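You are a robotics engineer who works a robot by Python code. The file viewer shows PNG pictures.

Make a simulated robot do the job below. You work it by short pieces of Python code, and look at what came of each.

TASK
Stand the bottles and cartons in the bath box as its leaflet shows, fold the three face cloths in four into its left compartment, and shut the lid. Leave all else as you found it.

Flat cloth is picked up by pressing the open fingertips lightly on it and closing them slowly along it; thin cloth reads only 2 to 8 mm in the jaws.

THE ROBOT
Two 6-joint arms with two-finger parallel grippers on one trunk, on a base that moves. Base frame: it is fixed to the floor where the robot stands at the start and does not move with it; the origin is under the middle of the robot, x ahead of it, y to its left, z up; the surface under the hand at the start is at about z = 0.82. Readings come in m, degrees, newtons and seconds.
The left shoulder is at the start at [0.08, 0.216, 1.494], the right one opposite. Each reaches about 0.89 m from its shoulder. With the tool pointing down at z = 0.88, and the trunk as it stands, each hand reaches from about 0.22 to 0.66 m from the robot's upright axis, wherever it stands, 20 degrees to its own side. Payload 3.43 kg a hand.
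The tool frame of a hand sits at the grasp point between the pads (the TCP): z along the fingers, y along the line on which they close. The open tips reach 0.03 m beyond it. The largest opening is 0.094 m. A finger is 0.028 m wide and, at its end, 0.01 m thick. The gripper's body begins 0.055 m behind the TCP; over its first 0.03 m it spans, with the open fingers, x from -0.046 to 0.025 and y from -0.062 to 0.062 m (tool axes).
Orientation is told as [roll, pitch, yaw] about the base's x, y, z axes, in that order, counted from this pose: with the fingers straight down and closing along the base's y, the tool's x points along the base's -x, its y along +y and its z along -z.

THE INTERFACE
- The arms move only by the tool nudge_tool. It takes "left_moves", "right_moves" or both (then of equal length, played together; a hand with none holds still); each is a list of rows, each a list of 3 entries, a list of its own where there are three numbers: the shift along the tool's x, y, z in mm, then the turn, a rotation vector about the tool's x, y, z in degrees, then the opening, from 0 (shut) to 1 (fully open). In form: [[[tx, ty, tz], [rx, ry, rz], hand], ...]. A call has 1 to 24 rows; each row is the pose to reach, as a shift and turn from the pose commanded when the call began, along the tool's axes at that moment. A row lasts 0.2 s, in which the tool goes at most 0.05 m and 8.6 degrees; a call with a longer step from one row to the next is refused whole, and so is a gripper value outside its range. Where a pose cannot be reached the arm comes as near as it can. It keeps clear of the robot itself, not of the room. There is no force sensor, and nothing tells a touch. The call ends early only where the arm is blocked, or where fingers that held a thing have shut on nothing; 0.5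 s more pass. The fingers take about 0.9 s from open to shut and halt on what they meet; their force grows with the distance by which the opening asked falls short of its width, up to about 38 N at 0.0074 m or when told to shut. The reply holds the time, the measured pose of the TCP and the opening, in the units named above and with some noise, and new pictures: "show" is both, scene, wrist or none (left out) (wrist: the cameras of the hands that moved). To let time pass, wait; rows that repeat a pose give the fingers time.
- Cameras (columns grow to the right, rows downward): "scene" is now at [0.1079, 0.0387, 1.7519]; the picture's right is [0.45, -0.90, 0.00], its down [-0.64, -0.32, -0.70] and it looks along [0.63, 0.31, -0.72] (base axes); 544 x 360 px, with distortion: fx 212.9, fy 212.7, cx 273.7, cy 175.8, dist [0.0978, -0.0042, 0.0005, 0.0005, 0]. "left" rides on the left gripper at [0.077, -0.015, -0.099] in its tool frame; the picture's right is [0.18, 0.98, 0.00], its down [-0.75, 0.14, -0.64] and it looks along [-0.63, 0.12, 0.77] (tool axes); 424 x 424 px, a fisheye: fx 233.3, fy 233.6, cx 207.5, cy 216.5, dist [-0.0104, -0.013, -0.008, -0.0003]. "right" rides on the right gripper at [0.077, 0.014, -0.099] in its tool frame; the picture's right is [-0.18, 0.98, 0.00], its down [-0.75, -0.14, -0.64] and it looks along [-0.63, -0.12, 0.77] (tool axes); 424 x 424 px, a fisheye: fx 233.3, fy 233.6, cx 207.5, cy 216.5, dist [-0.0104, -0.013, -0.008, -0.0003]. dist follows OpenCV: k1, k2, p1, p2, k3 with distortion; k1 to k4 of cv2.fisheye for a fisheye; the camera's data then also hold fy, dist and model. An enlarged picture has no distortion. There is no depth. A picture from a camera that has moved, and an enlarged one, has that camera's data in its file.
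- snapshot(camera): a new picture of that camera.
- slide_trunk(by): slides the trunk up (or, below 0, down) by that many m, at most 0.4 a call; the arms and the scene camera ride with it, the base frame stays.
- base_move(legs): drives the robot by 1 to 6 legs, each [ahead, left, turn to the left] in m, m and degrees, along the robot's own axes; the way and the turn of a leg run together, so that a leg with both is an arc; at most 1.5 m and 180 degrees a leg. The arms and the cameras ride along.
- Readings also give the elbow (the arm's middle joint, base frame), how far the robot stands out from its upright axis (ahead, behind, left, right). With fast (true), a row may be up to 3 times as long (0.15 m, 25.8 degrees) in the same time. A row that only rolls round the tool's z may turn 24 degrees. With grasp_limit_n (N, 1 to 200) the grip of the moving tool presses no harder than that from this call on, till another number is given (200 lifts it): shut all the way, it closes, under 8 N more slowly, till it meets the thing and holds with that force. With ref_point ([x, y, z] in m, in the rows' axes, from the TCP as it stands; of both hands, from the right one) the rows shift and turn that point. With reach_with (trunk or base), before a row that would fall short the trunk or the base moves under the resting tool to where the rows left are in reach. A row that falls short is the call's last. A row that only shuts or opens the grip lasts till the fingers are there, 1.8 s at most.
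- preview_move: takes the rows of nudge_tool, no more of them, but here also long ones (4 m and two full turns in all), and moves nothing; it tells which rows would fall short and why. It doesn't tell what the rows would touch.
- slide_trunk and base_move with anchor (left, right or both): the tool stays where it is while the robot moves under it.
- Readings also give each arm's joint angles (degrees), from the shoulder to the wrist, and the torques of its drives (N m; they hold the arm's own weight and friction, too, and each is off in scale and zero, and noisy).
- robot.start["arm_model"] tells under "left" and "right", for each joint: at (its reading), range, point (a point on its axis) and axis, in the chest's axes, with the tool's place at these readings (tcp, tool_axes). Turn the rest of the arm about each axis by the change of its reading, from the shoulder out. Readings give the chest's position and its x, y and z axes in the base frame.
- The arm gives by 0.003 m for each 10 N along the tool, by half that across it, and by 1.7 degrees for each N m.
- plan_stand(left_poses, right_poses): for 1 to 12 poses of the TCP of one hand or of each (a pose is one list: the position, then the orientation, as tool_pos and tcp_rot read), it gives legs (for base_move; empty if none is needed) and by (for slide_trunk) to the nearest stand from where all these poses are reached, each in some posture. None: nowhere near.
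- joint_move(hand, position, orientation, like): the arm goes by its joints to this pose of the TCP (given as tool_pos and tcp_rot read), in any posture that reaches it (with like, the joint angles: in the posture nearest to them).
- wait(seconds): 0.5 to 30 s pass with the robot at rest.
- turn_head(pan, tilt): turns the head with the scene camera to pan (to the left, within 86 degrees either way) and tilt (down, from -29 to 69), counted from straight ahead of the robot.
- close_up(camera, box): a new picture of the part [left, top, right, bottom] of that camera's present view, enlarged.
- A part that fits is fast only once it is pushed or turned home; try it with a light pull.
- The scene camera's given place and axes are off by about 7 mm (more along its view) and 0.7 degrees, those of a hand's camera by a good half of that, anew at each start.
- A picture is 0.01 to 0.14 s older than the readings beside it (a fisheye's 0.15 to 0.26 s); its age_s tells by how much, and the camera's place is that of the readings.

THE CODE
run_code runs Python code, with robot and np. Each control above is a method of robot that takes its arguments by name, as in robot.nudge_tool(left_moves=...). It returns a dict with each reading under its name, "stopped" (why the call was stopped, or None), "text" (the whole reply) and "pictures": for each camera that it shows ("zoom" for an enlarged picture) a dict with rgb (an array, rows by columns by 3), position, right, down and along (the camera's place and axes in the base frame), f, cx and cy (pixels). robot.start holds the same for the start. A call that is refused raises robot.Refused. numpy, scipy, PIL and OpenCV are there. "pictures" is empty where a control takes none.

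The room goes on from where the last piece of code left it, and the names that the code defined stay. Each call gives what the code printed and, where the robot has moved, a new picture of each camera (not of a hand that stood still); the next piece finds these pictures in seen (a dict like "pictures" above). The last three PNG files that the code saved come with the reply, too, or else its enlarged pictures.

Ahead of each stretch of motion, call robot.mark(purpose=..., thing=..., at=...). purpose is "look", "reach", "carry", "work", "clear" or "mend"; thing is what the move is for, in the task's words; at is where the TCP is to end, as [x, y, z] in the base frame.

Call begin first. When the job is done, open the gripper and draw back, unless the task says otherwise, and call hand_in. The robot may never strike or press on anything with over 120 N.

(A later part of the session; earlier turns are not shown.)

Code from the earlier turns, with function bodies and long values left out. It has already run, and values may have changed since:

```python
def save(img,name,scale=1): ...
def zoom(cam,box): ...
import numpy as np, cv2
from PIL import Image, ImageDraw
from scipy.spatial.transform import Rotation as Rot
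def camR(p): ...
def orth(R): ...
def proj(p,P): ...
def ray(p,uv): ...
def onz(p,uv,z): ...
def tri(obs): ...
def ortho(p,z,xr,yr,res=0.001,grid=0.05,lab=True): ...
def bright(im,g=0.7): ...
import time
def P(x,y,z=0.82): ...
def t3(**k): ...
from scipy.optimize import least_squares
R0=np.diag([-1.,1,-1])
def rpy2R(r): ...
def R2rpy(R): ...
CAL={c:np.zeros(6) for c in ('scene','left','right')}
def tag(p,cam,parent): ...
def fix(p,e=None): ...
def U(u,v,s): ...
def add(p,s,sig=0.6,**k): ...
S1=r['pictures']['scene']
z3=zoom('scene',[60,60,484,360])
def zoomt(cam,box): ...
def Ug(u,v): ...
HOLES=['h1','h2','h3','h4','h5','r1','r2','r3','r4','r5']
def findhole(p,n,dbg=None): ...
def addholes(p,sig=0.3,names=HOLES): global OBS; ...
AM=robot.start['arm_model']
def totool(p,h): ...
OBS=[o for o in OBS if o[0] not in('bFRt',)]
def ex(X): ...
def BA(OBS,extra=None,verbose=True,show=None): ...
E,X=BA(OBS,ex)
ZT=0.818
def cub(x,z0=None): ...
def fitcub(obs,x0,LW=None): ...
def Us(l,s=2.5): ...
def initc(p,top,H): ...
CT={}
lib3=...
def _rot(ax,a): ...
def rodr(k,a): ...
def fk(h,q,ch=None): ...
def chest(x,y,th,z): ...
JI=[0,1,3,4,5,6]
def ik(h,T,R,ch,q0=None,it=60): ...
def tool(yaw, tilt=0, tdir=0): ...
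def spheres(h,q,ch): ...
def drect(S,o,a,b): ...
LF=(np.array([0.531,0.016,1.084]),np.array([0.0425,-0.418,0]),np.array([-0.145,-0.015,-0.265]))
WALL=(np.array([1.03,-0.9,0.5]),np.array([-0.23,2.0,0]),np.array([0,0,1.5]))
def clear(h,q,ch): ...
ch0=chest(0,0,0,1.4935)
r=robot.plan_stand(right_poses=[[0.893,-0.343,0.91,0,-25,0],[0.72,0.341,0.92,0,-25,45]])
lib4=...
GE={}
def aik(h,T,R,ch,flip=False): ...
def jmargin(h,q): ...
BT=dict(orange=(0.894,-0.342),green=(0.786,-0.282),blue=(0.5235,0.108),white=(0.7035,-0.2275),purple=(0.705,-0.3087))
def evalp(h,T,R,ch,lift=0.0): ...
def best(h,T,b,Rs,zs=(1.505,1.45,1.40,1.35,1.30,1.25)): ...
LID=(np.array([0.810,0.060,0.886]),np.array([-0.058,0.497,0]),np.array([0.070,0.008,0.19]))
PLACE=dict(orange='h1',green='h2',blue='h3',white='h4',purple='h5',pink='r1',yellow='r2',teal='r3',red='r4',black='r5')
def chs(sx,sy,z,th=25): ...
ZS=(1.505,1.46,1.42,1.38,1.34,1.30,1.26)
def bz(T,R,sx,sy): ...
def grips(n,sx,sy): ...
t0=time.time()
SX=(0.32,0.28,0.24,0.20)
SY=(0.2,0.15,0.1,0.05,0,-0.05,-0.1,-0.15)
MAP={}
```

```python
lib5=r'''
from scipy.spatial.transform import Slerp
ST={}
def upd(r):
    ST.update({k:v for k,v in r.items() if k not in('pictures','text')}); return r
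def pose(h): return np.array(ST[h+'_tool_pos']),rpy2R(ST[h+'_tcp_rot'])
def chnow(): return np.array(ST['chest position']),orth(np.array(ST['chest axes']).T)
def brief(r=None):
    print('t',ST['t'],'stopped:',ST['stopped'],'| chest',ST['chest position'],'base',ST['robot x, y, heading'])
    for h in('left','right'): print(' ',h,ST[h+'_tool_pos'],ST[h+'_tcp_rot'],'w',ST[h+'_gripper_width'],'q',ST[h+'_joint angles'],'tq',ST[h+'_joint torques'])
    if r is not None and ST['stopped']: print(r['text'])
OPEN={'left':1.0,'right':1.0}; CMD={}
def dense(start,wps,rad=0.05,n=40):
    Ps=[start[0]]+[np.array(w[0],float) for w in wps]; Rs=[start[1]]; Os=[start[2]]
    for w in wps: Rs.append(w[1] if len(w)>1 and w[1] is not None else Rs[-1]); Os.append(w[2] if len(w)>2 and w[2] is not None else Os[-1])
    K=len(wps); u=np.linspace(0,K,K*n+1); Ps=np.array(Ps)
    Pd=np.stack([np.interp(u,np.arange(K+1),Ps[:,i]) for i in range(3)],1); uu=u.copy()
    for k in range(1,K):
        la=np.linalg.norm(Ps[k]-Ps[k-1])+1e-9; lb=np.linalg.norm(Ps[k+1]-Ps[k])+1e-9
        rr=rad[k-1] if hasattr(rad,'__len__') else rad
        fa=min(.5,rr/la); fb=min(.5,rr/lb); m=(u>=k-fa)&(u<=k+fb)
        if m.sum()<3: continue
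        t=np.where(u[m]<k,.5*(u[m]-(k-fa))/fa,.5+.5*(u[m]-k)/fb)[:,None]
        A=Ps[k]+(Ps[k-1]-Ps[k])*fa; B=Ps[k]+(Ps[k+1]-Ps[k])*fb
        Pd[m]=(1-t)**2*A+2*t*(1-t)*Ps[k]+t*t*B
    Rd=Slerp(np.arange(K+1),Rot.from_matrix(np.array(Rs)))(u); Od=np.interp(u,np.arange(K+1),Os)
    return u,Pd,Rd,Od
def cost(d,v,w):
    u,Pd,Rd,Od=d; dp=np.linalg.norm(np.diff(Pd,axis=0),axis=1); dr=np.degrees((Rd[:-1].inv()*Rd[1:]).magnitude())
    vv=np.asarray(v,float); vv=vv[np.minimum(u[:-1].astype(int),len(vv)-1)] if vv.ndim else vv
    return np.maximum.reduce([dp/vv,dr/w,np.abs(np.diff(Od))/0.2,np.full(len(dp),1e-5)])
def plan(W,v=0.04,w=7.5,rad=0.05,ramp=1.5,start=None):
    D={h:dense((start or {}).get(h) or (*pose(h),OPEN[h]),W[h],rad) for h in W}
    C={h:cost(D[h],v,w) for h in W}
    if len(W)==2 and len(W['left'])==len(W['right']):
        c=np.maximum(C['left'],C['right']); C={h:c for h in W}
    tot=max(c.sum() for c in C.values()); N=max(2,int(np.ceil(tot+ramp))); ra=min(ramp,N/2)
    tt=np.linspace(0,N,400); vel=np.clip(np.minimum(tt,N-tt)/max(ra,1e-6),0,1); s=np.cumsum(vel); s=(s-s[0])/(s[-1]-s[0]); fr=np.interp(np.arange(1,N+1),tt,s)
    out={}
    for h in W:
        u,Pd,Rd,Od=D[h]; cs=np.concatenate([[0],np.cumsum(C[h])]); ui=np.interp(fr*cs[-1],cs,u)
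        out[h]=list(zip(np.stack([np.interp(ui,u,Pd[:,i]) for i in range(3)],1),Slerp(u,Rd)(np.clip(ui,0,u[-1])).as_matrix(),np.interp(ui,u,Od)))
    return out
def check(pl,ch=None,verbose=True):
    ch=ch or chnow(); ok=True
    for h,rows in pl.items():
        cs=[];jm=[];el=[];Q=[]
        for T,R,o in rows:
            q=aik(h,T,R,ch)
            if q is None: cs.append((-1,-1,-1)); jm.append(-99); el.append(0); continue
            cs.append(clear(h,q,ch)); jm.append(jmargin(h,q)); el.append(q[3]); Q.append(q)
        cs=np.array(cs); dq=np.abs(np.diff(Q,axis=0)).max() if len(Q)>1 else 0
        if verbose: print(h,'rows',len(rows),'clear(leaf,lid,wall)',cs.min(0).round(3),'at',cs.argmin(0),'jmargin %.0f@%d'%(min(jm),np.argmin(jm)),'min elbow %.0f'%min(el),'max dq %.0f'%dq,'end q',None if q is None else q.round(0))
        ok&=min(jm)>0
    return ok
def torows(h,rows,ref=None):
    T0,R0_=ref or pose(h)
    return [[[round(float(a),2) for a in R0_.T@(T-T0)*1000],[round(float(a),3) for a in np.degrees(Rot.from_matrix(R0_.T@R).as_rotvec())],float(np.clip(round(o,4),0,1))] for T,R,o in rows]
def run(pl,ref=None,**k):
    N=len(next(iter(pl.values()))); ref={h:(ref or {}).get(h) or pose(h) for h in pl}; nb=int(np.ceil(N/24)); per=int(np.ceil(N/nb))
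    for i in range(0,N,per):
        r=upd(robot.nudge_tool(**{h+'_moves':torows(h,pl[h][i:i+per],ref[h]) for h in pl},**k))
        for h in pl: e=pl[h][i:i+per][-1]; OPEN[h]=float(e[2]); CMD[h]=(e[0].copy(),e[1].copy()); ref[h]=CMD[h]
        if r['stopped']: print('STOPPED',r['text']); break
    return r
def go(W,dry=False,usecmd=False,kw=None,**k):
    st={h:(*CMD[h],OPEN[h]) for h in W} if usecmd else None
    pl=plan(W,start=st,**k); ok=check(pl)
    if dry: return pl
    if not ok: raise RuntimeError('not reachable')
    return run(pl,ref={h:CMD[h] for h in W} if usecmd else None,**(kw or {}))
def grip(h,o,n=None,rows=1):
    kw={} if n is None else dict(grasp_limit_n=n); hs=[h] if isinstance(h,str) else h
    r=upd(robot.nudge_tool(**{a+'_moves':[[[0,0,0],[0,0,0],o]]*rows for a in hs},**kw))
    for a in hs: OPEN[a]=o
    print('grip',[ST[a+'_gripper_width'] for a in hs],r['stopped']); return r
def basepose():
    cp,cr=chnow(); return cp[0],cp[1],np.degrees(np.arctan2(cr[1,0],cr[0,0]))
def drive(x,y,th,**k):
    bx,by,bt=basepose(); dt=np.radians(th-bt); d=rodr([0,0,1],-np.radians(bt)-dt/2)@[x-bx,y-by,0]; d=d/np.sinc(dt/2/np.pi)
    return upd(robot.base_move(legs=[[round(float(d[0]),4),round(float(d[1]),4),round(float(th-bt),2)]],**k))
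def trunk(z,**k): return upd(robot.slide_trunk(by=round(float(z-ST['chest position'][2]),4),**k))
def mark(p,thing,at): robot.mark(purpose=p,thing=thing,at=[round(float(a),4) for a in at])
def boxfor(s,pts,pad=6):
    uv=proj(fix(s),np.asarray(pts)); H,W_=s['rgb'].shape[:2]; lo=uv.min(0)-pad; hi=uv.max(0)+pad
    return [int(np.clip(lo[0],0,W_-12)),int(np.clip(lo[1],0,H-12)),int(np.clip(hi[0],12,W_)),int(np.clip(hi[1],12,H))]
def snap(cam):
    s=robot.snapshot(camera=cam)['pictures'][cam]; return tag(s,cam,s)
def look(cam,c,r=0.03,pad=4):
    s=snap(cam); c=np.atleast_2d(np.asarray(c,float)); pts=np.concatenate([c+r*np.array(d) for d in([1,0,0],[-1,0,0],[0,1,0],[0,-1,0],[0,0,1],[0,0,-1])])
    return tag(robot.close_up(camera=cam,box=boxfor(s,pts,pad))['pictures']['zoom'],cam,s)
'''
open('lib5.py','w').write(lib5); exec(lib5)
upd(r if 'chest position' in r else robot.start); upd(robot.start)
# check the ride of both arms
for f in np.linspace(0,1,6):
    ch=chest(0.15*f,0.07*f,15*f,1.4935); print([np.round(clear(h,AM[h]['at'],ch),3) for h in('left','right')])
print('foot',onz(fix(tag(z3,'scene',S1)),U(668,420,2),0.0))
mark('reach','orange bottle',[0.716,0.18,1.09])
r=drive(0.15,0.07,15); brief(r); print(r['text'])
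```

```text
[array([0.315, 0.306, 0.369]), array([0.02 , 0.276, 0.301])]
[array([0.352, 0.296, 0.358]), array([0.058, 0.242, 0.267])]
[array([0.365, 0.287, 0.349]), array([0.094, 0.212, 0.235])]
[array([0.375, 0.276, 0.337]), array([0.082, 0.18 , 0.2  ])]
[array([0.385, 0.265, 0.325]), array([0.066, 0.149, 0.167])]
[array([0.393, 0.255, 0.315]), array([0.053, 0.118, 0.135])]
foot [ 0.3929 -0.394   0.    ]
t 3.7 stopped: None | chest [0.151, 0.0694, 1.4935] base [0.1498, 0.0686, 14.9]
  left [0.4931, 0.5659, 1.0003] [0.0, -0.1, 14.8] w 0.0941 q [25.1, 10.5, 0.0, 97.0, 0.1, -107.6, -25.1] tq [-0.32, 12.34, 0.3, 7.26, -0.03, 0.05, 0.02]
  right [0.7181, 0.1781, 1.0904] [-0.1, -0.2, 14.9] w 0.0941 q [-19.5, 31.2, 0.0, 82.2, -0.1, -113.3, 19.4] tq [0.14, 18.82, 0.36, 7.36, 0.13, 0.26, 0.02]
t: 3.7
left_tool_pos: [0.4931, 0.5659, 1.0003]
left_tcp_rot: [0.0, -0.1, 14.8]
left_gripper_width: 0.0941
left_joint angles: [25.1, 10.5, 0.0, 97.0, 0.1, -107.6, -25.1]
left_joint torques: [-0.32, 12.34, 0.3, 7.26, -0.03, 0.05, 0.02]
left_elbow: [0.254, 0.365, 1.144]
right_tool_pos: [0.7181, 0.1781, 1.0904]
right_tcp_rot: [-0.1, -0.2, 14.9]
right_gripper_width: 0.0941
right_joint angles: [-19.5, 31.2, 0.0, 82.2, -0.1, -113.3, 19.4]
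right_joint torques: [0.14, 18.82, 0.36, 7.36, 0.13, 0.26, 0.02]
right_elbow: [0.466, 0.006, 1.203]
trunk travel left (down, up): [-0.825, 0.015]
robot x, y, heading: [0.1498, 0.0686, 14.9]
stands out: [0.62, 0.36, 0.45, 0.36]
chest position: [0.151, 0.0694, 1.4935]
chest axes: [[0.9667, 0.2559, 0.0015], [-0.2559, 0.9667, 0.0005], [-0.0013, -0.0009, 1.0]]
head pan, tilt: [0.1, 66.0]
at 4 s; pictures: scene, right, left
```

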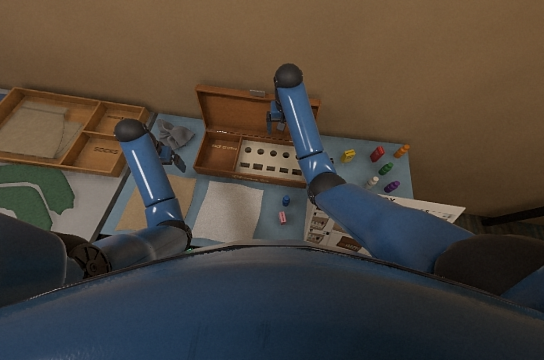

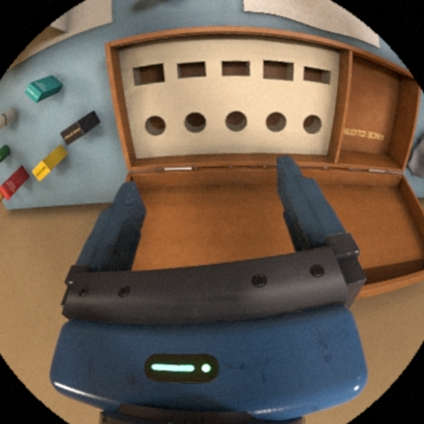

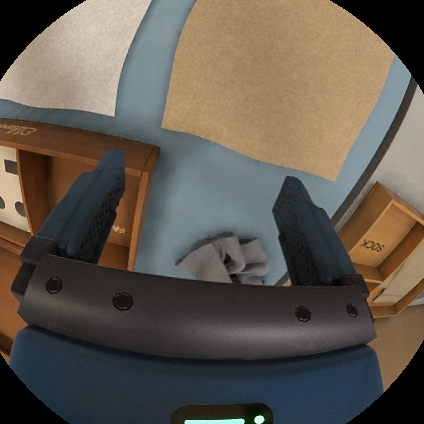

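```python
zJ=look('right',[X[n] for n in HOLES],0.035); zK=zoomt('scene',[325,125,420,200]); zM=zoomt('scene',[225,125,315,230])
addholes(zJ); addholes(zM)
def marks(p,pts,s=2.5,g=0.8,col=(255,0,255)):
    im=np.array(Image.fromarray(bright(p['rgb'],g)).resize((int(p['rgb'].shape[1]*s),int(p['rgb'].shape[0]*s)),Image.LANCZOS))
    for q in proj(fix(p),np.array(pts)):
        if np.abs(q).max()<3000: cv2.drawMarker(im,tuple(int(round(a)) for a in (q+.5)*s-.5),col,cv2.MARKER_CROSS,7,1)
    return im
def allpts(): return [X[n] for n in HOLES]+[[*BT[n],0.898] for n in BT]+[c for n in CT for c in cub(CT[n])]
save(marks(zJ,allpts()),'a.png'); save(marks(zK,allpts()),'b.png'); save(marks(zM,allpts()),'c.png')
```

```text
h1 [32.7 32.8] [-1.  -0.6] | h2 [32.5 32.4] [-1.  -0.9] | h3 [32.6 32.4] [-1.1 -1.3] | h4 [32.5 32.1] [-1.2 -1.6] | h5 [32.2 32.5] [-1.2 -2. ] | r1 [22.9 45.4] [-1.5 -1.3] | r2 [29.  44.9] [-1.5 -1.1] | r3 [22.8 38.8] [-1.5 -1.3] | r4 [22.9 38.9] [-1.5 -1.7] | r5 [29.  45.2] [-1.7 -1.9] | 
h1 [32.8 33. ] [-0.9 -0.1] | h2 [32.7 32.8] [-0.9 -0.1] | h3 [32.9 32.8] [-0.9 -0. ] | h4 [32.8 32.7] [-1.   0.1] | r1 [23.  45.7] [-0.9 -0.7] | r2 [29. 45.] [-0.8 -0.1] | r3 [23. 39.] [-0.7 -0.1] | r4 [23.  38.9] [-0.7 -0.1] | r5 [28.7 43.5] [-1.5  1. ] |
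at 4 s; pictures: a.png, b.png, c.png
```

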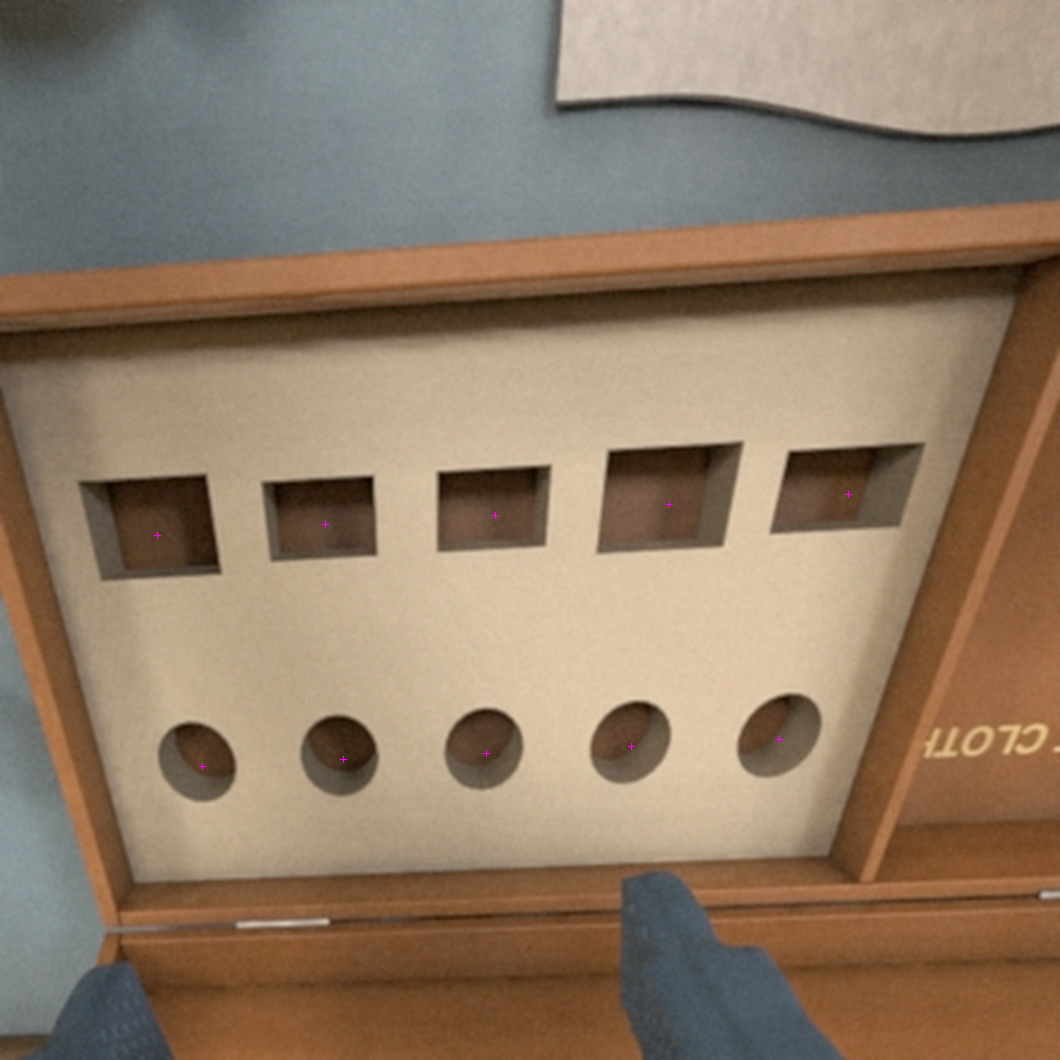

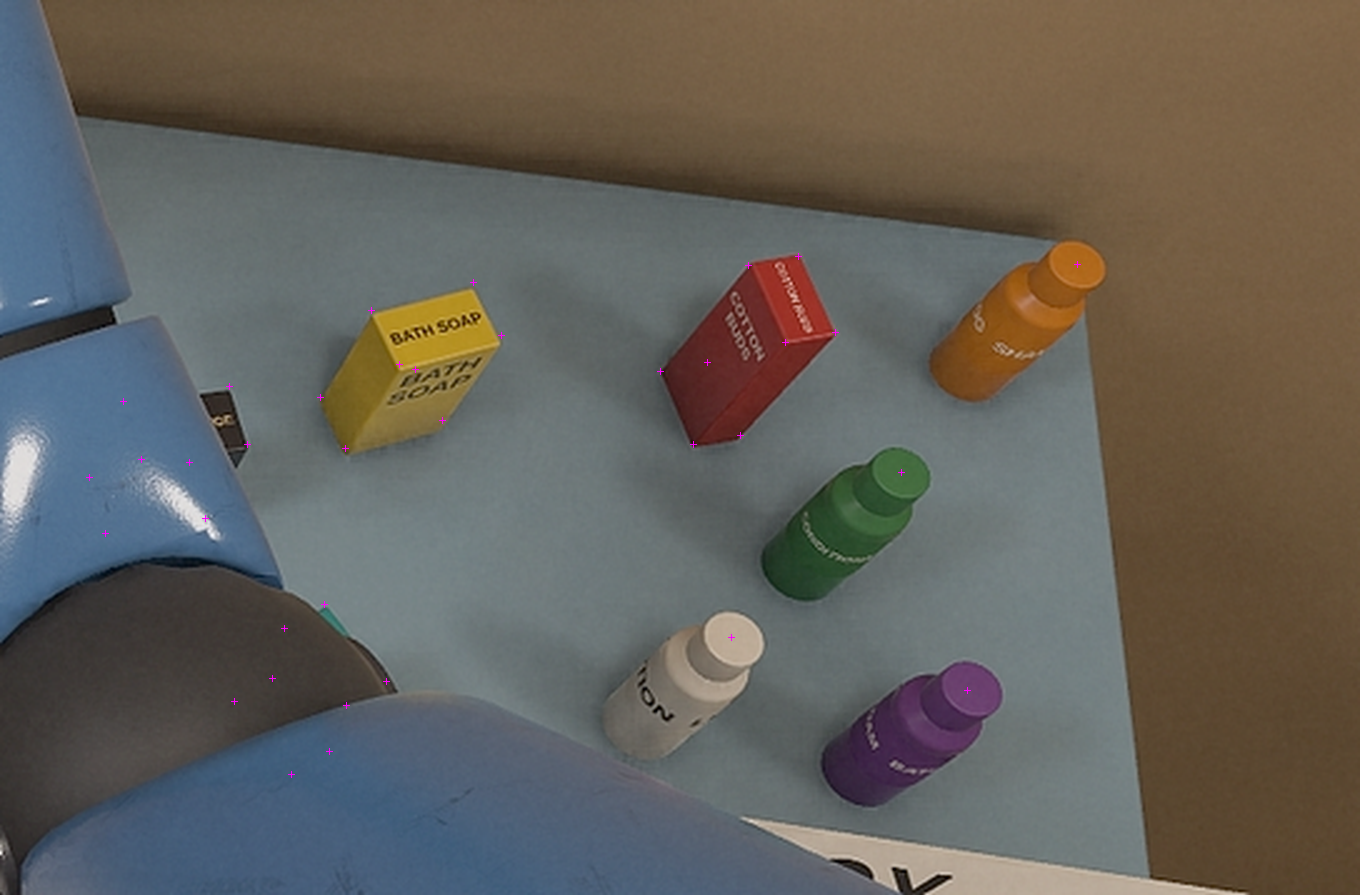

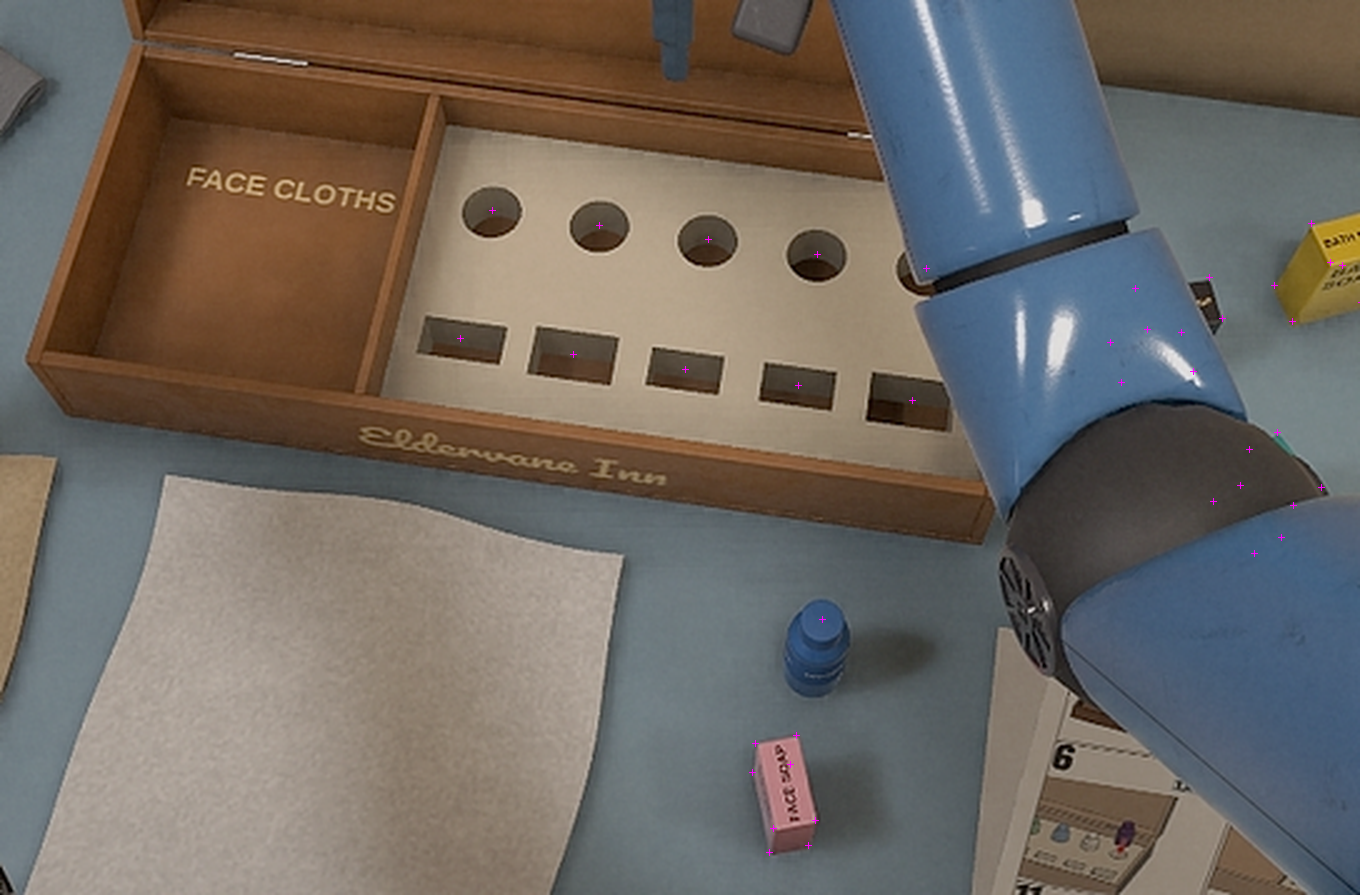

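```python
add(zK,2.5,orange=(1076,266),green=(900,474),white=(733,638),purple=(970,689),rdb=(693,447),rd1=(749,265),rd2=(798,255),rd3=(834,334),rd4=(786,343))
add(zM,2.5,blue=(822,620),wFR=(624,556),wFL=(165,476),bFRb=(979,545),divB=(435,96),pk1=(757,742),pk2=(797,735),pk3=(816,821),pk4=(775,829))
add(zJ,2.5,wFR=(558,103),divB=(870,880))
OBS=[o for o in OBS if not(o[1] is zM and o[0]=='r5')]
ex0=ex
def ex(X):
    tops=[X[n][2] for n in BT if n in X]
    return ex0(X)+[(t-np.mean(tops))/0.0005 for t in tops]
E,Xn=BA(OBS,ex,show=HOLES+list(BT)+['bFRb','divB','lfTL']); CAL.update(E); X.update(Xn)
ZT=X['bFRb'][2]; ZB=np.mean([X[n][2] for n in BT]); print(ZT,ZB)
def bgrip(xy,ztop,R): return np.array([xy[0],xy[1],ztop-0.008])-0.022*R[:,2]
ch=chnow(); print('shoulder',ch[1]@GE['right']['S']+ch[0])
for t in(15,20,25,30):
  for yaw in(-20,):
    R=tool(yaw,t,yaw); T=bgrip(X['orange'],ZB,R); s=''
    for z in(1.4935,1.46,1.43,1.40):
        c=(np.array([*ch[0][:2],z]),ch[1]); q=aik('right',T,R,c); s+=' | %.2f '%z+('--' if q is None else 'el %.0f cl %s'%(q[3],np.round(clear('right',q,c),3)))
    print(t,s); s=''
    for y2 in(6.7,25,45):
      R=tool(y2,t,y2); T=bgrip(X['h1'],ZB+0.008,R); s=''
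      for z in(1.43,1.40,1.36,1.32):
        c=(np.array([*ch[0][:2],z]),ch[1]); q=aik('right',T,R,c); s+=' | %.2f '%z+('--' if q is None else 'el %.0f cl %s'%(q[3],np.round(clear('right',q,c)[:2],3)))
      print('    place',y2,s)
```

```text
rms 0.6402964592335202
scene [ 2.63 -0.2   4.65  0.25  0.26 -0.47] [1.87 2.03 1.85 0.14 0.12 0.11]
left [ 2.28 -1.52 15.43 -0.03 -0.02  0.38] [0.24 0.66 1.31 0.15 0.09 0.09]
right [ 2.08 -1.67 -2.75  0.01 -0.56 -0.07] [0.29 0.66 1.45 0.13 0.1  0.08]
bFRb [0.6136 0.0384 0.8199] [1.2 0.7 1.8] [0.3, 0.5, 0.7, 0.4]
blue [0.5242 0.1078 0.8989] [1.  0.6 1.9] [1.7, 0.7, 0.4, 0.6, 0.5]
divB [0.762  0.383  0.8892] [1.6 1.2 2.2] [1.1, 0.4, 0.4, 0.4, 1.2]
green [ 0.786  -0.2811  0.8989] [1.9 1.3 2. ] [0.4, 0.3]
h1 [0.7185 0.3396 0.8569] [1.2 0.7 1.7] [0.1, 0.1, 0.1, 0.1, 0.1, 0.0]
h2 [0.7255 0.2798 0.8569] [1.2 0.6 1.7] [0.0, 0.1, 0.1, 0.1, 0.0, 0.0]
h3 [0.7326 0.2202 0.8569] [1.2 0.6 1.7] [0.0, 0.1, 0.1, 0.1, 0.1, 0.1]
h4 [0.7396 0.1607 0.8569] [1.2 0.5 1.7] [0.0, 0.1, 0.0, 0.1, 0.1, 0.1]
h5 [0.7465 0.101  0.8569] [1.3 0.6 1.7] [0.1, 0.0, 0.0]
lfTL [0.5292 0.0155 1.0839] [1.2 0.7 2.2] [0.3, 1.3, 0.1, 0.5]
orange [ 0.8937 -0.3408  0.8988] [2.2 1.5 1.9] [0.1, 0.8, 0.2]
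purple [ 0.7061 -0.3088  0.8988] [1.6 1.3 1.9] [0.2, 0.2, 0.3]
r1 [0.6389 0.3305 0.857 ] [1.1 0.7 1.7] [0.2, 0.1, 0.1, 0.1]
r2 [0.646  0.2704 0.8569] [1.1 0.6 1.7] [0.0, 0.2, 0.2, 0.1, 0.1, 0.1]
r3 [0.6531 0.2108 0.8569] [1.1 0.5 1.7] [0.1, 0.2, 0.1, 0.1, 0.1, 0.1]
r4 [0.6601 0.1512 0.8569] [1.1 0.5 1.7] [0.1, 0.2, 0.1, 0.0, 0.1, 0.1]
r5 [0.667  0.0916 0.8569] [1.1 0.5 1.7] [0.1, 0.0, 0.0]
white [ 0.7039 -0.2275  0.8989] [1.6 1.1 2. ] [0.2, 0.2]
0.8199443364221833 0.8988783936573496
shoulder [ 0.2832 -0.1187  1.4937]
15  | 1.49 -- | 1.46 -- | 1.43 el 34 cl [0.029 0.329 0.03 ] | 1.40 el 44 cl [-0.009  0.329  0.03 ]
    place 6.7  | 1.43 el 39 cl [0.081 0.048] | 1.40 el 48 cl [0.065 0.048] | 1.36 el 56 cl [0.053 0.048] | 1.32 el 62 cl [0.042 0.048]
    place 25  | 1.43 el 45 cl [0.064 0.033] | 1.40 el 52 cl [0.052 0.033] | 1.36 el 60 cl [0.042 0.033] | 1.32 el 66 cl [0.031 0.033]
    place 45  | 1.43 el 47 cl [0.052 0.018] | 1.40 el 54 cl [0.041 0.018] | 1.36 el 62 cl [0.033 0.018] | 1.32 el 67 cl [0.021 0.018]
20  | 1.49 -- | 1.46 el 33 cl [0.04  0.326 0.036] | 1.43 el 44 cl [0.002 0.326 0.036] | 1.40 el 52 cl [-0.031  0.326  0.036]
    place 6.7  | 1.43 el 45 cl [0.075 0.048] | 1.40 el 53 cl [0.064 0.048] | 1.36 el 60 cl [0.053 0.048] | 1.32 el 66 cl [0.041 0.048]
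    place 25  | 1.43 el 52 cl [0.057 0.033] | 1.40 el 58 cl [0.048 0.033] | 1.36 el 65 cl [0.04  0.033] | 1.32 el 71 cl [0.028 0.033]
    place 45  | 1.43 el 54 cl [0.044 0.019] | 1.40 el 61 cl [0.034 0.019] | 1.36 el 67 cl [0.026 0.019] | 1.32 el 73 cl [0.015 0.019]
25  | 1.49 el 23 cl [0.065 0.323 0.037] | 1.46 el 41 cl [0.014 0.323 0.037] | 1.43 el 51 cl [-0.019  0.323  0.037] | 1.40 el 58 cl [-0.047  0.323  0.037]
    place 6.7  | 1.43 el 49 cl [0.073 0.048] | 1.40 el 56 cl [0.063 0.048] | 1.36 el 64 cl [0.054 0.048] | 1.32 el 69 cl [0.041 0.048]
    place 25  | 1.43 el 57 cl [0.056 0.033] | 1.40 el 63 cl [0.045 0.033] | 1.36 el 70 cl [0.036 0.033] | 1.32 el 75 cl [0.026 0.033]
    place 45  | 1.43 el 60 cl [0.039 0.019] | 1.40 el 66 cl [0.029 0.019] | 1.36 el 72 cl [0.019 0.019] | 1.32 el 77 cl [0.012 0.019]
30  | 1.49 el 34 cl [0.034 0.319 0.037] | 1.46 el 47 cl [-0.005  0.319  0.037] | 1.43 el 56 cl [-0.034  0.319  0.037] | 1.40 el 62 cl [-0.042  0.319  0.037]
    place 6.7  | 1.43 el 52 cl [0.074 0.049] | 1.40 el 59 cl [0.064 0.049] | 1.36 el 66 cl [0.054 0.049] | 1.32 el 72 cl [0.042 0.049]
    place 25  | 1.43 el 60 cl [0.055 0.033] | 1.40 el 67 cl [0.044 0.034] | 1.36 el 73 cl [0.033 0.034] | 1.32 el 79 cl [0.025 0.034]
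    place 45  | 1.43 el 64 cl [0.035 0.019] | 1.40 el 69 cl [0.026 0.019] | 1.36 el 76 cl [0.014 0.019] | 1.32 el 81 cl [0.007 0.019]
at 4 s; pictures: none, as the robot has not moved
```

```python
Rg=tool(-20,27,-20); Tg=bgrip(X['orange'],ZB,Rg); print(Tg)
W={'right':[([0.80,-0.12,1.06],tool(-5,15,-5),0.7),(Tg+[0,0,0.085],Rg,0.55),(Tg+[0,0,0.04],Rg,0.55)]}
pl=go(W,dry=True,rad=0.1); print(robot.preview_move(right_moves=torows('right',pl['right']))['text'])
```

```text
[ 0.8843 -0.3373  0.9105]
right rows 17 clear(leaf,lid,wall) [0.026 0.084 0.037] at [11  5 15] jmargin 2@0 min elbow 46 max dq 11 end q [ 35.  35.   0.  46.  -0. -54.  -0.]
every row is in reach
at 4 s; pictures: scene
```

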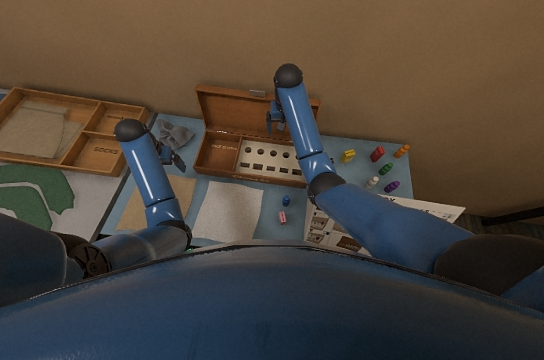

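```python
W={'right':[([0.81,-0.12,1.05],tool(-5,6,-5),0.7),(Tg+[0,0,0.085],tool(-20,17,-20),0.55),(Tg+[0,0,0.035],tool(-20,24,-20),0.55)]}
pl=go(W,dry=True,rad=0.1)
mark('reach','orange bottle',Tg)
r=run(pl); brief(r)
zN=look('right',[X['orange'],X['orange']-[0,0,0.08]],0.035); save(marks(zN,[X['orange'],X['orange']-[0,0,0.079]]),'a.png')
```

```text
right rows 17 clear(leaf,lid,wall) [0.03  0.078 0.038] at [ 7  5 16] jmargin 2@0 min elbow 41 max dq 11 end q [ 35.  38.   0.  41.  -0. -55.  -0.]
t 7.6 stopped: None | chest [0.1535, 0.071, 1.4935] base [0.1503, 0.0689, 14.9]
  left [0.4949, 0.567, 0.9993] [-0.1, 0.0, 14.8] w 0.0941 q [25.1, 10.5, 0.0, 97.0, 0.1, -107.6, -25.1] tq [-0.55, 12.22, 0.2, 7.05, -0.01, -0.03, 0.02]
  right [0.8862, -0.3365, 0.9448] [-0.3, -23.9, -19.9] w 0.051 q [34.9, 37.9, 0.0, 41.0, -0.2, -54.9, 0.0] tq [0.5, 20.76, 0.09, 7.91, 0.17, 0.52, 0.05]
at 8 s; pictures: scene, right, a.png
```

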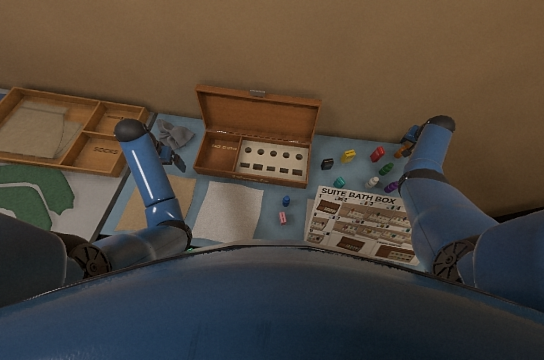

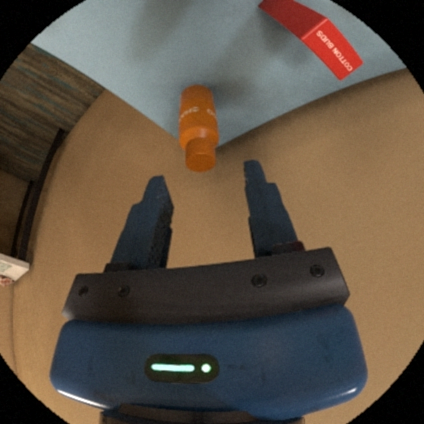

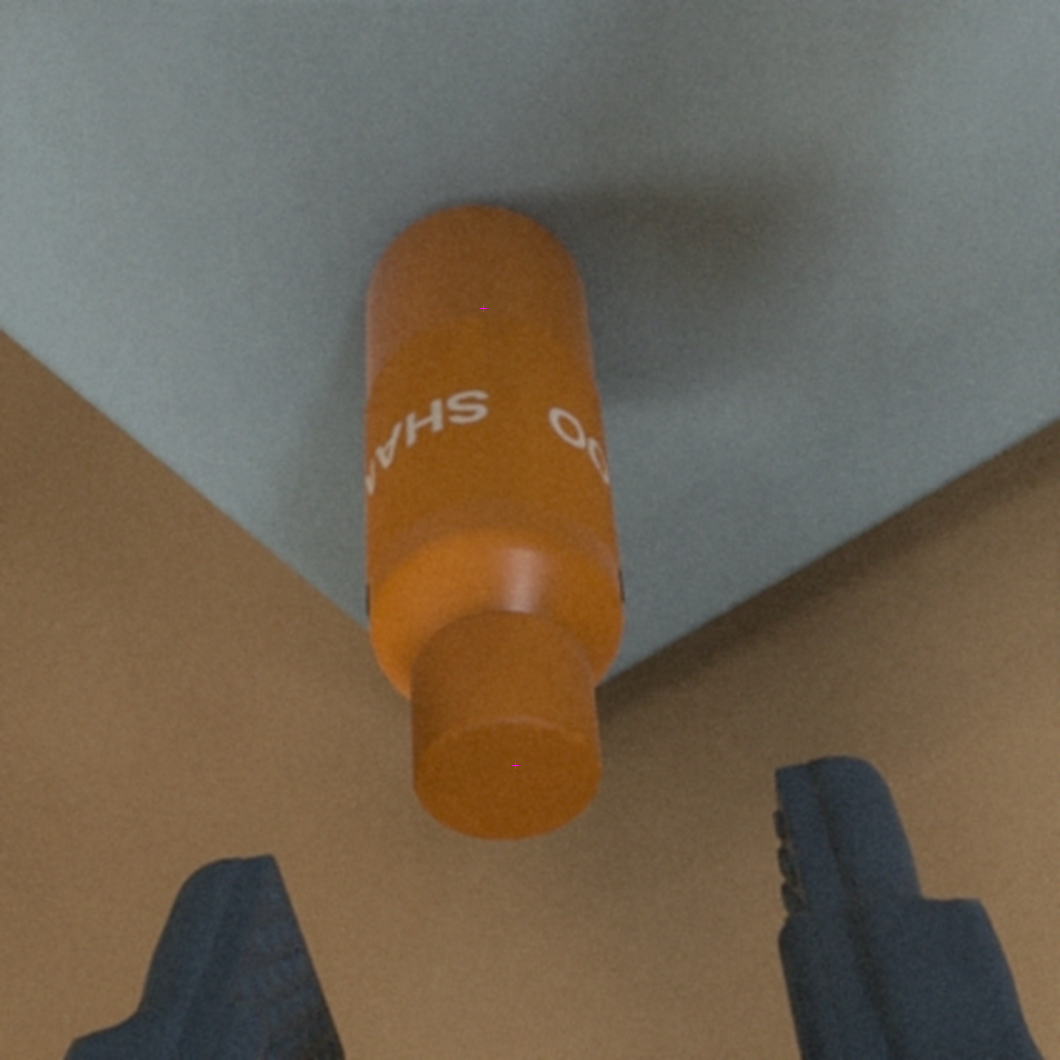

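```python
lib6=r'''
from scipy.ndimage import map_coordinates, gaussian_filter
def bot_pts(cam,b,Rb,d,top=True,zmax=None):
    # b: centre of the bottom, Rb: axes (z up the bottle), d=(r,H,rc); gives outline points and tangents
    r,H,rc=d; c=Rb.T@(cam-b); a0=np.arctan2(c[1],c[0]); D=np.hypot(c[0],c[1]); Pn=[];Tn=[]
    al=np.arccos(min(r/D,0.999))
    for s in(1,-1):
        a=a0+s*al
        for z in np.linspace(0.004,zmax or 0.052,12): Pn.append([r*np.cos(a),r*np.sin(a),z]); Tn.append([0,0,1])
    for a in a0+np.linspace(-al*.85,al*.85,13): Pn.append([r*np.cos(a),r*np.sin(a),0]); Tn.append([-np.sin(a),np.cos(a),0])
    if top:
        for a in a0+np.pi+np.linspace(-1.6,1.6,13): Pn.append([rc*np.cos(a),rc*np.sin(a),H]); Tn.append([-np.sin(a),np.cos(a),0])
    return np.array(Pn)@Rb.T+b,np.array(Tn,float)@Rb.T
def box_pts(cam,b,Rb,d,top=True,zmax=None):
    L,W,H=d; c=Rb.T@(cam-b); lo=np.array([-L/2,-W/2,0]); hi=np.array([L/2,W/2,H]); Pn=[];Tn=[]
    vis=lambda i,s:(c[i]>hi[i]) if s else (c[i]<lo[i])
    for k in range(3):
        i,j=[a for a in range(3) if a!=k]
        for si in(0,1):
            for sj in(0,1):
                if vis(i,si)==vis(j,sj): continue
                for f in np.linspace(.1,.9,9):
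                    p=np.zeros(3); p[i]=(hi if si else lo)[i]; p[j]=(hi if sj else lo)[j]; p[k]=lo[k]+f*(hi[k]-lo[k])
                    if (not top) and p[2]>(zmax or H-0.025): continue
                    Pn.append(p); Tn.append(np.eye(3)[k])
    return np.array(Pn)@Rb.T+b,np.array(Tn)@Rb.T
def edgefit(ps,model,x0,sig,rng=(14,7,4,3),out=None,names=None,s=2.5):
    ps=ps if isinstance(ps,list) else [ps]; x=np.array(x0,float); x0=x.copy(); sig=np.array(sig,float)
    qs=[fix(p) for p in ps]; ims=[gaussian_filter(np.sqrt(p['rgb'].astype(float)),(0.9,0.9,0)) for p in ps]
    for rg in rng:
        Ed=[]
        for q,im in zip(qs,ims):
            Pn,Tn=model(q['position'],x); uv=proj(q,Pn); t=proj(q,Pn+1e-4*Tn)-uv; t/=np.linalg.norm(t,axis=1)[:,None]+1e-12; nn=np.stack([-t[:,1],t[:,0]],1)
            ss=np.arange(-rg,rg+.01,.25); g=0
            V=0
            for k in(-2,-1,0,1,2):
                xy=uv[:,None]+ss[None,:,None]*nn[:,None]+k*t[:,None]
                V=V+np.stack([map_coordinates(im[...,c],[xy[...,1],xy[...,0]],order=1,mode='nearest') for c in range(3)],-1)/5
            g=np.linalg.norm(np.gradient(V,axis=1),axis=2)*np.exp(-.5*(ss/(1.3*rg))**2); j=g.argmax(1)
            ok=(j>0)&(j<len(ss)-1)&(uv[:,0]>3)&(uv[:,1]>3)&(uv[:,0]<im.shape[1]-3)&(uv[:,1]<im.shape[0]-3)&(g.max(1)>0.03)
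            Ed.append((uv+ss[j][:,None]*nn,nn,ok))
        def res(x):
            r=[]
            for q,(e,nn,ok) in zip(qs,Ed):
                Pn=model(q['position'],x)[0]
                r.append(((proj(q,Pn)-e)*nn).sum(1)[ok]/0.6 if len(Pn)==len(e) else np.full(ok.sum(),30.))
            return np.concatenate(r+[(x-x0)/sig])
        so=least_squares(res,x,x_scale=sig,loss='cauchy',f_scale=1.5 if rg<8 else 4); x=so.x
    sd=np.sqrt(np.diag(np.linalg.pinv(so.jac.T@so.jac))); f=so.fun[:-len(x)]
    print('fit',x.round(2),'sd',sd.round(2),'inliers %d/%d'%((np.abs(f)<2).sum(),len(f)))
    if out:
        p=ps[0]; im=marks(p,model(qs[0]['position'],x)[0],s); save(im,out)
    return x
BD=[0.014,0.079,0.010]
'''
open('lib6.py','w').write(lib6); exec(lib6)
o=X['orange']
m=lambda cam,x: bot_pts(cam,np.array([o[0],o[1],ZT])+x[:3]/1000,np.eye(3),x[3:]/1000)
x=edgefit(zN,m,[0,0,0,14,79,10],[3,3,1,0.5,2,1],out='a.png')
```

```text
fit [ 0.45 -1.42  0.31 15.07 79.89 10.28] sd [0.61 0.34 1.02 0.1  0.48 0.13] inliers 46/50
at 8 s; pictures: a.png
```

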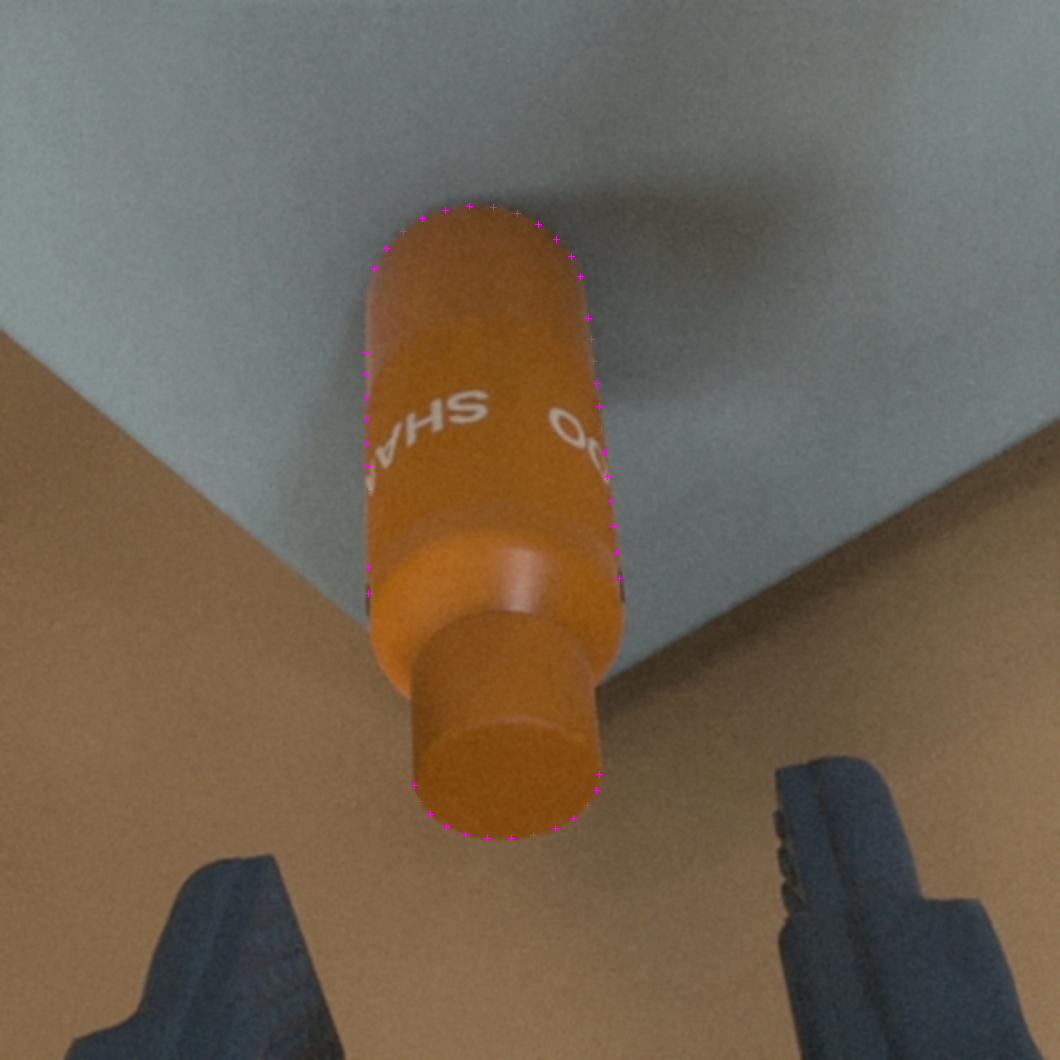

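```python
BD=np.array([0.015,0.080,0.0103]); ZT=0.820; ZB=0.900
def bgrip(xy,ztop,R): return np.array([xy[0],xy[1],ztop-0.006])-0.022*R[:,2]
bo=o[:2]+x[:2]/1000
Rg=tool(-20,27,-20); Tg=bgrip(bo,ZB,Rg); print(Tg)
mark('reach','orange bottle',Tg)
r=go({'right':[(Tg,Rg,0.42)]},v=0.015); brief(r)
print('err mm',(pose('right')[0]-Tg)*1000)
```

```text
[ 0.8848 -0.3388  0.9136]
right rows 4 clear(leaf,lid,wall) [0.047 0.323 0.036] at [2 3 0] jmargin 29@3 min elbow 31 max dq 4 end q [ 35.  39.   0.  31.   0. -44.  -0.]
t 9.4 stopped: None | chest [0.1537, 0.0709, 1.4935] base [0.1503, 0.0689, 14.9]
  left [0.495, 0.567, 0.9993] [-0.1, 0.0, 14.9] w 0.0941 q [25.1, 10.5, 0.0, 97.0, 0.1, -107.6, -25.1] tq [-0.58, 12.61, 0.47, 7.11, 0.0, -0.05, -0.02]
  right [0.8845, -0.3387, 0.9128] [0.3, -26.6, -20.1] w 0.0409 q [35.3, 39.6, 0.0, 30.7, 0.7, -43.7, -0.9] tq [0.54, 21.06, 0.14, 7.98, 0.23, 0.59, 0.04]
err mm [-0.2546  0.0539 -0.8021]
at 9 s; pictures: scene, right
```

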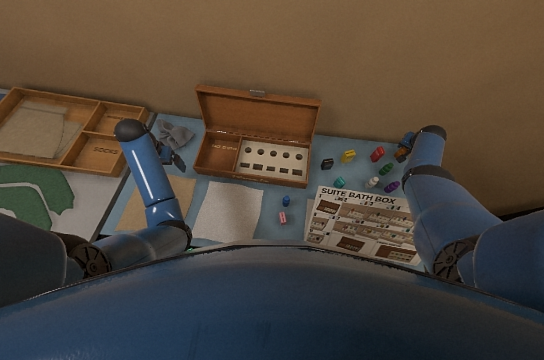

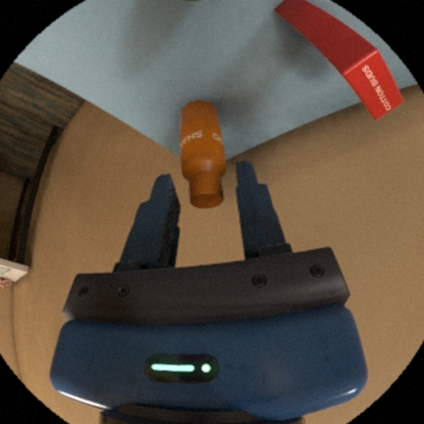

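```python
r=grip('right',0,12); brief(r)
def heldview(h='right'):
    T,R=pose(h); return look(h,[T+R@[0,0,0.02],T+R@[0,0,0.03]-[0,0,0.07]],0.028)
zO=heldview()
m=lambda cam,x: bot_pts(cam,np.array([bo[0],bo[1],ZT])+x[:3]/1000,Rot.from_rotvec(np.radians([x[3],x[4],0])).as_matrix(),BD)
x=edgefit(zO,m,[0,0,0,0,0],[3,3,1,2,2],out='a.png')
T,R=pose('right'); HB=(R.T@(np.array([bo[0],bo[1],ZT])+x[:3]/1000-T),R.T@Rot.from_rotvec(np.radians([x[3],x[4],0])).as_matrix()); print(HB[0],HB[1][:,2])
ZI=X['h1'][2]
Rp=tool(22,26.6,22); Tp=np.array([*X['h1'][:2],ZI+0.010])-Rp@HB[0]; print(Tp)
for zz,t in((1.05,8),(1.08,12),(1.10,18),(1.12,26)):
    W={'right':[(T+[0,0,0.04],tool(-20,23,-20)),([0.84,-0.26,zz],tool(-12,t,-12)),([0.76,0.05,zz],tool(8,t,8)),(Tp+[0,0,0.06],tool(20,(t+26)/2,20)),(Tp,Rp)]}
    pl=go(W,dry=True,rad=0.08)
```

```text
grip [0.0202] None
t 11.6 stopped: None | chest [0.1533, 0.0713, 1.4936] base [0.1503, 0.0689, 14.9]
  left [0.4947, 0.5672, 0.9992] [-0.1, 0.0, 14.9] w 0.0941 q [25.1, 10.5, 0.0, 97.0, 0.1, -107.6, -25.1] tq [-0.35, 12.34, 0.55, 7.27, -0.02, -0.04, -0.04]
  right [0.8841, -0.3385, 0.9144] [0.2, -27.3, -20.0] w 0.0202 q [35.3, 38.6, 0.0, 32.6, 0.6, -44.0, -0.8] tq [0.03, 18.78, 0.38, 5.82, 0.07, 0.49, 0.13]
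fit [ 2.47 -1.16  1.56 -0.51 -0.98] sd [0.16 0.09 0.29 0.23 0.39] inliers 44/47
[ 0.0307 -0.0006  0.0886] [-0.4416  0.0057 -0.8972]
[0.7069 0.3355 0.9599]
right rows 22 clear(leaf,lid,wall) [0.027 0.052 0.037] at [ 9 21  0] jmargin 11@10 min elbow 37 max dq 13 end q [-36.  32.   0.  54. -14. -63.  33.]
right rows 23 clear(leaf,lid,wall) [0.031 0.052 0.037] at [ 9 22  0] jmargin 9@11 min elbow 37 max dq 13 end q [-36.  32.   0.  54. -14. -63.  33.]
right rows 24 clear(leaf,lid,wall) [0.034 0.052 0.037] at [ 9 23  0] jmargin 12@11 min elbow 37 max dq 12 end q [-36.  32.   0.  54. -14. -63.  33.]
right rows 24 clear(leaf,lid,wall) [0.034 0.052 0.037] at [ 3 23  0] jmargin 16@12 min elbow 37 max dq 14 end q [-36.  32.   0.  54. -14. -63.  33.]
at 12 s; pictures: scene, right, a.png
```

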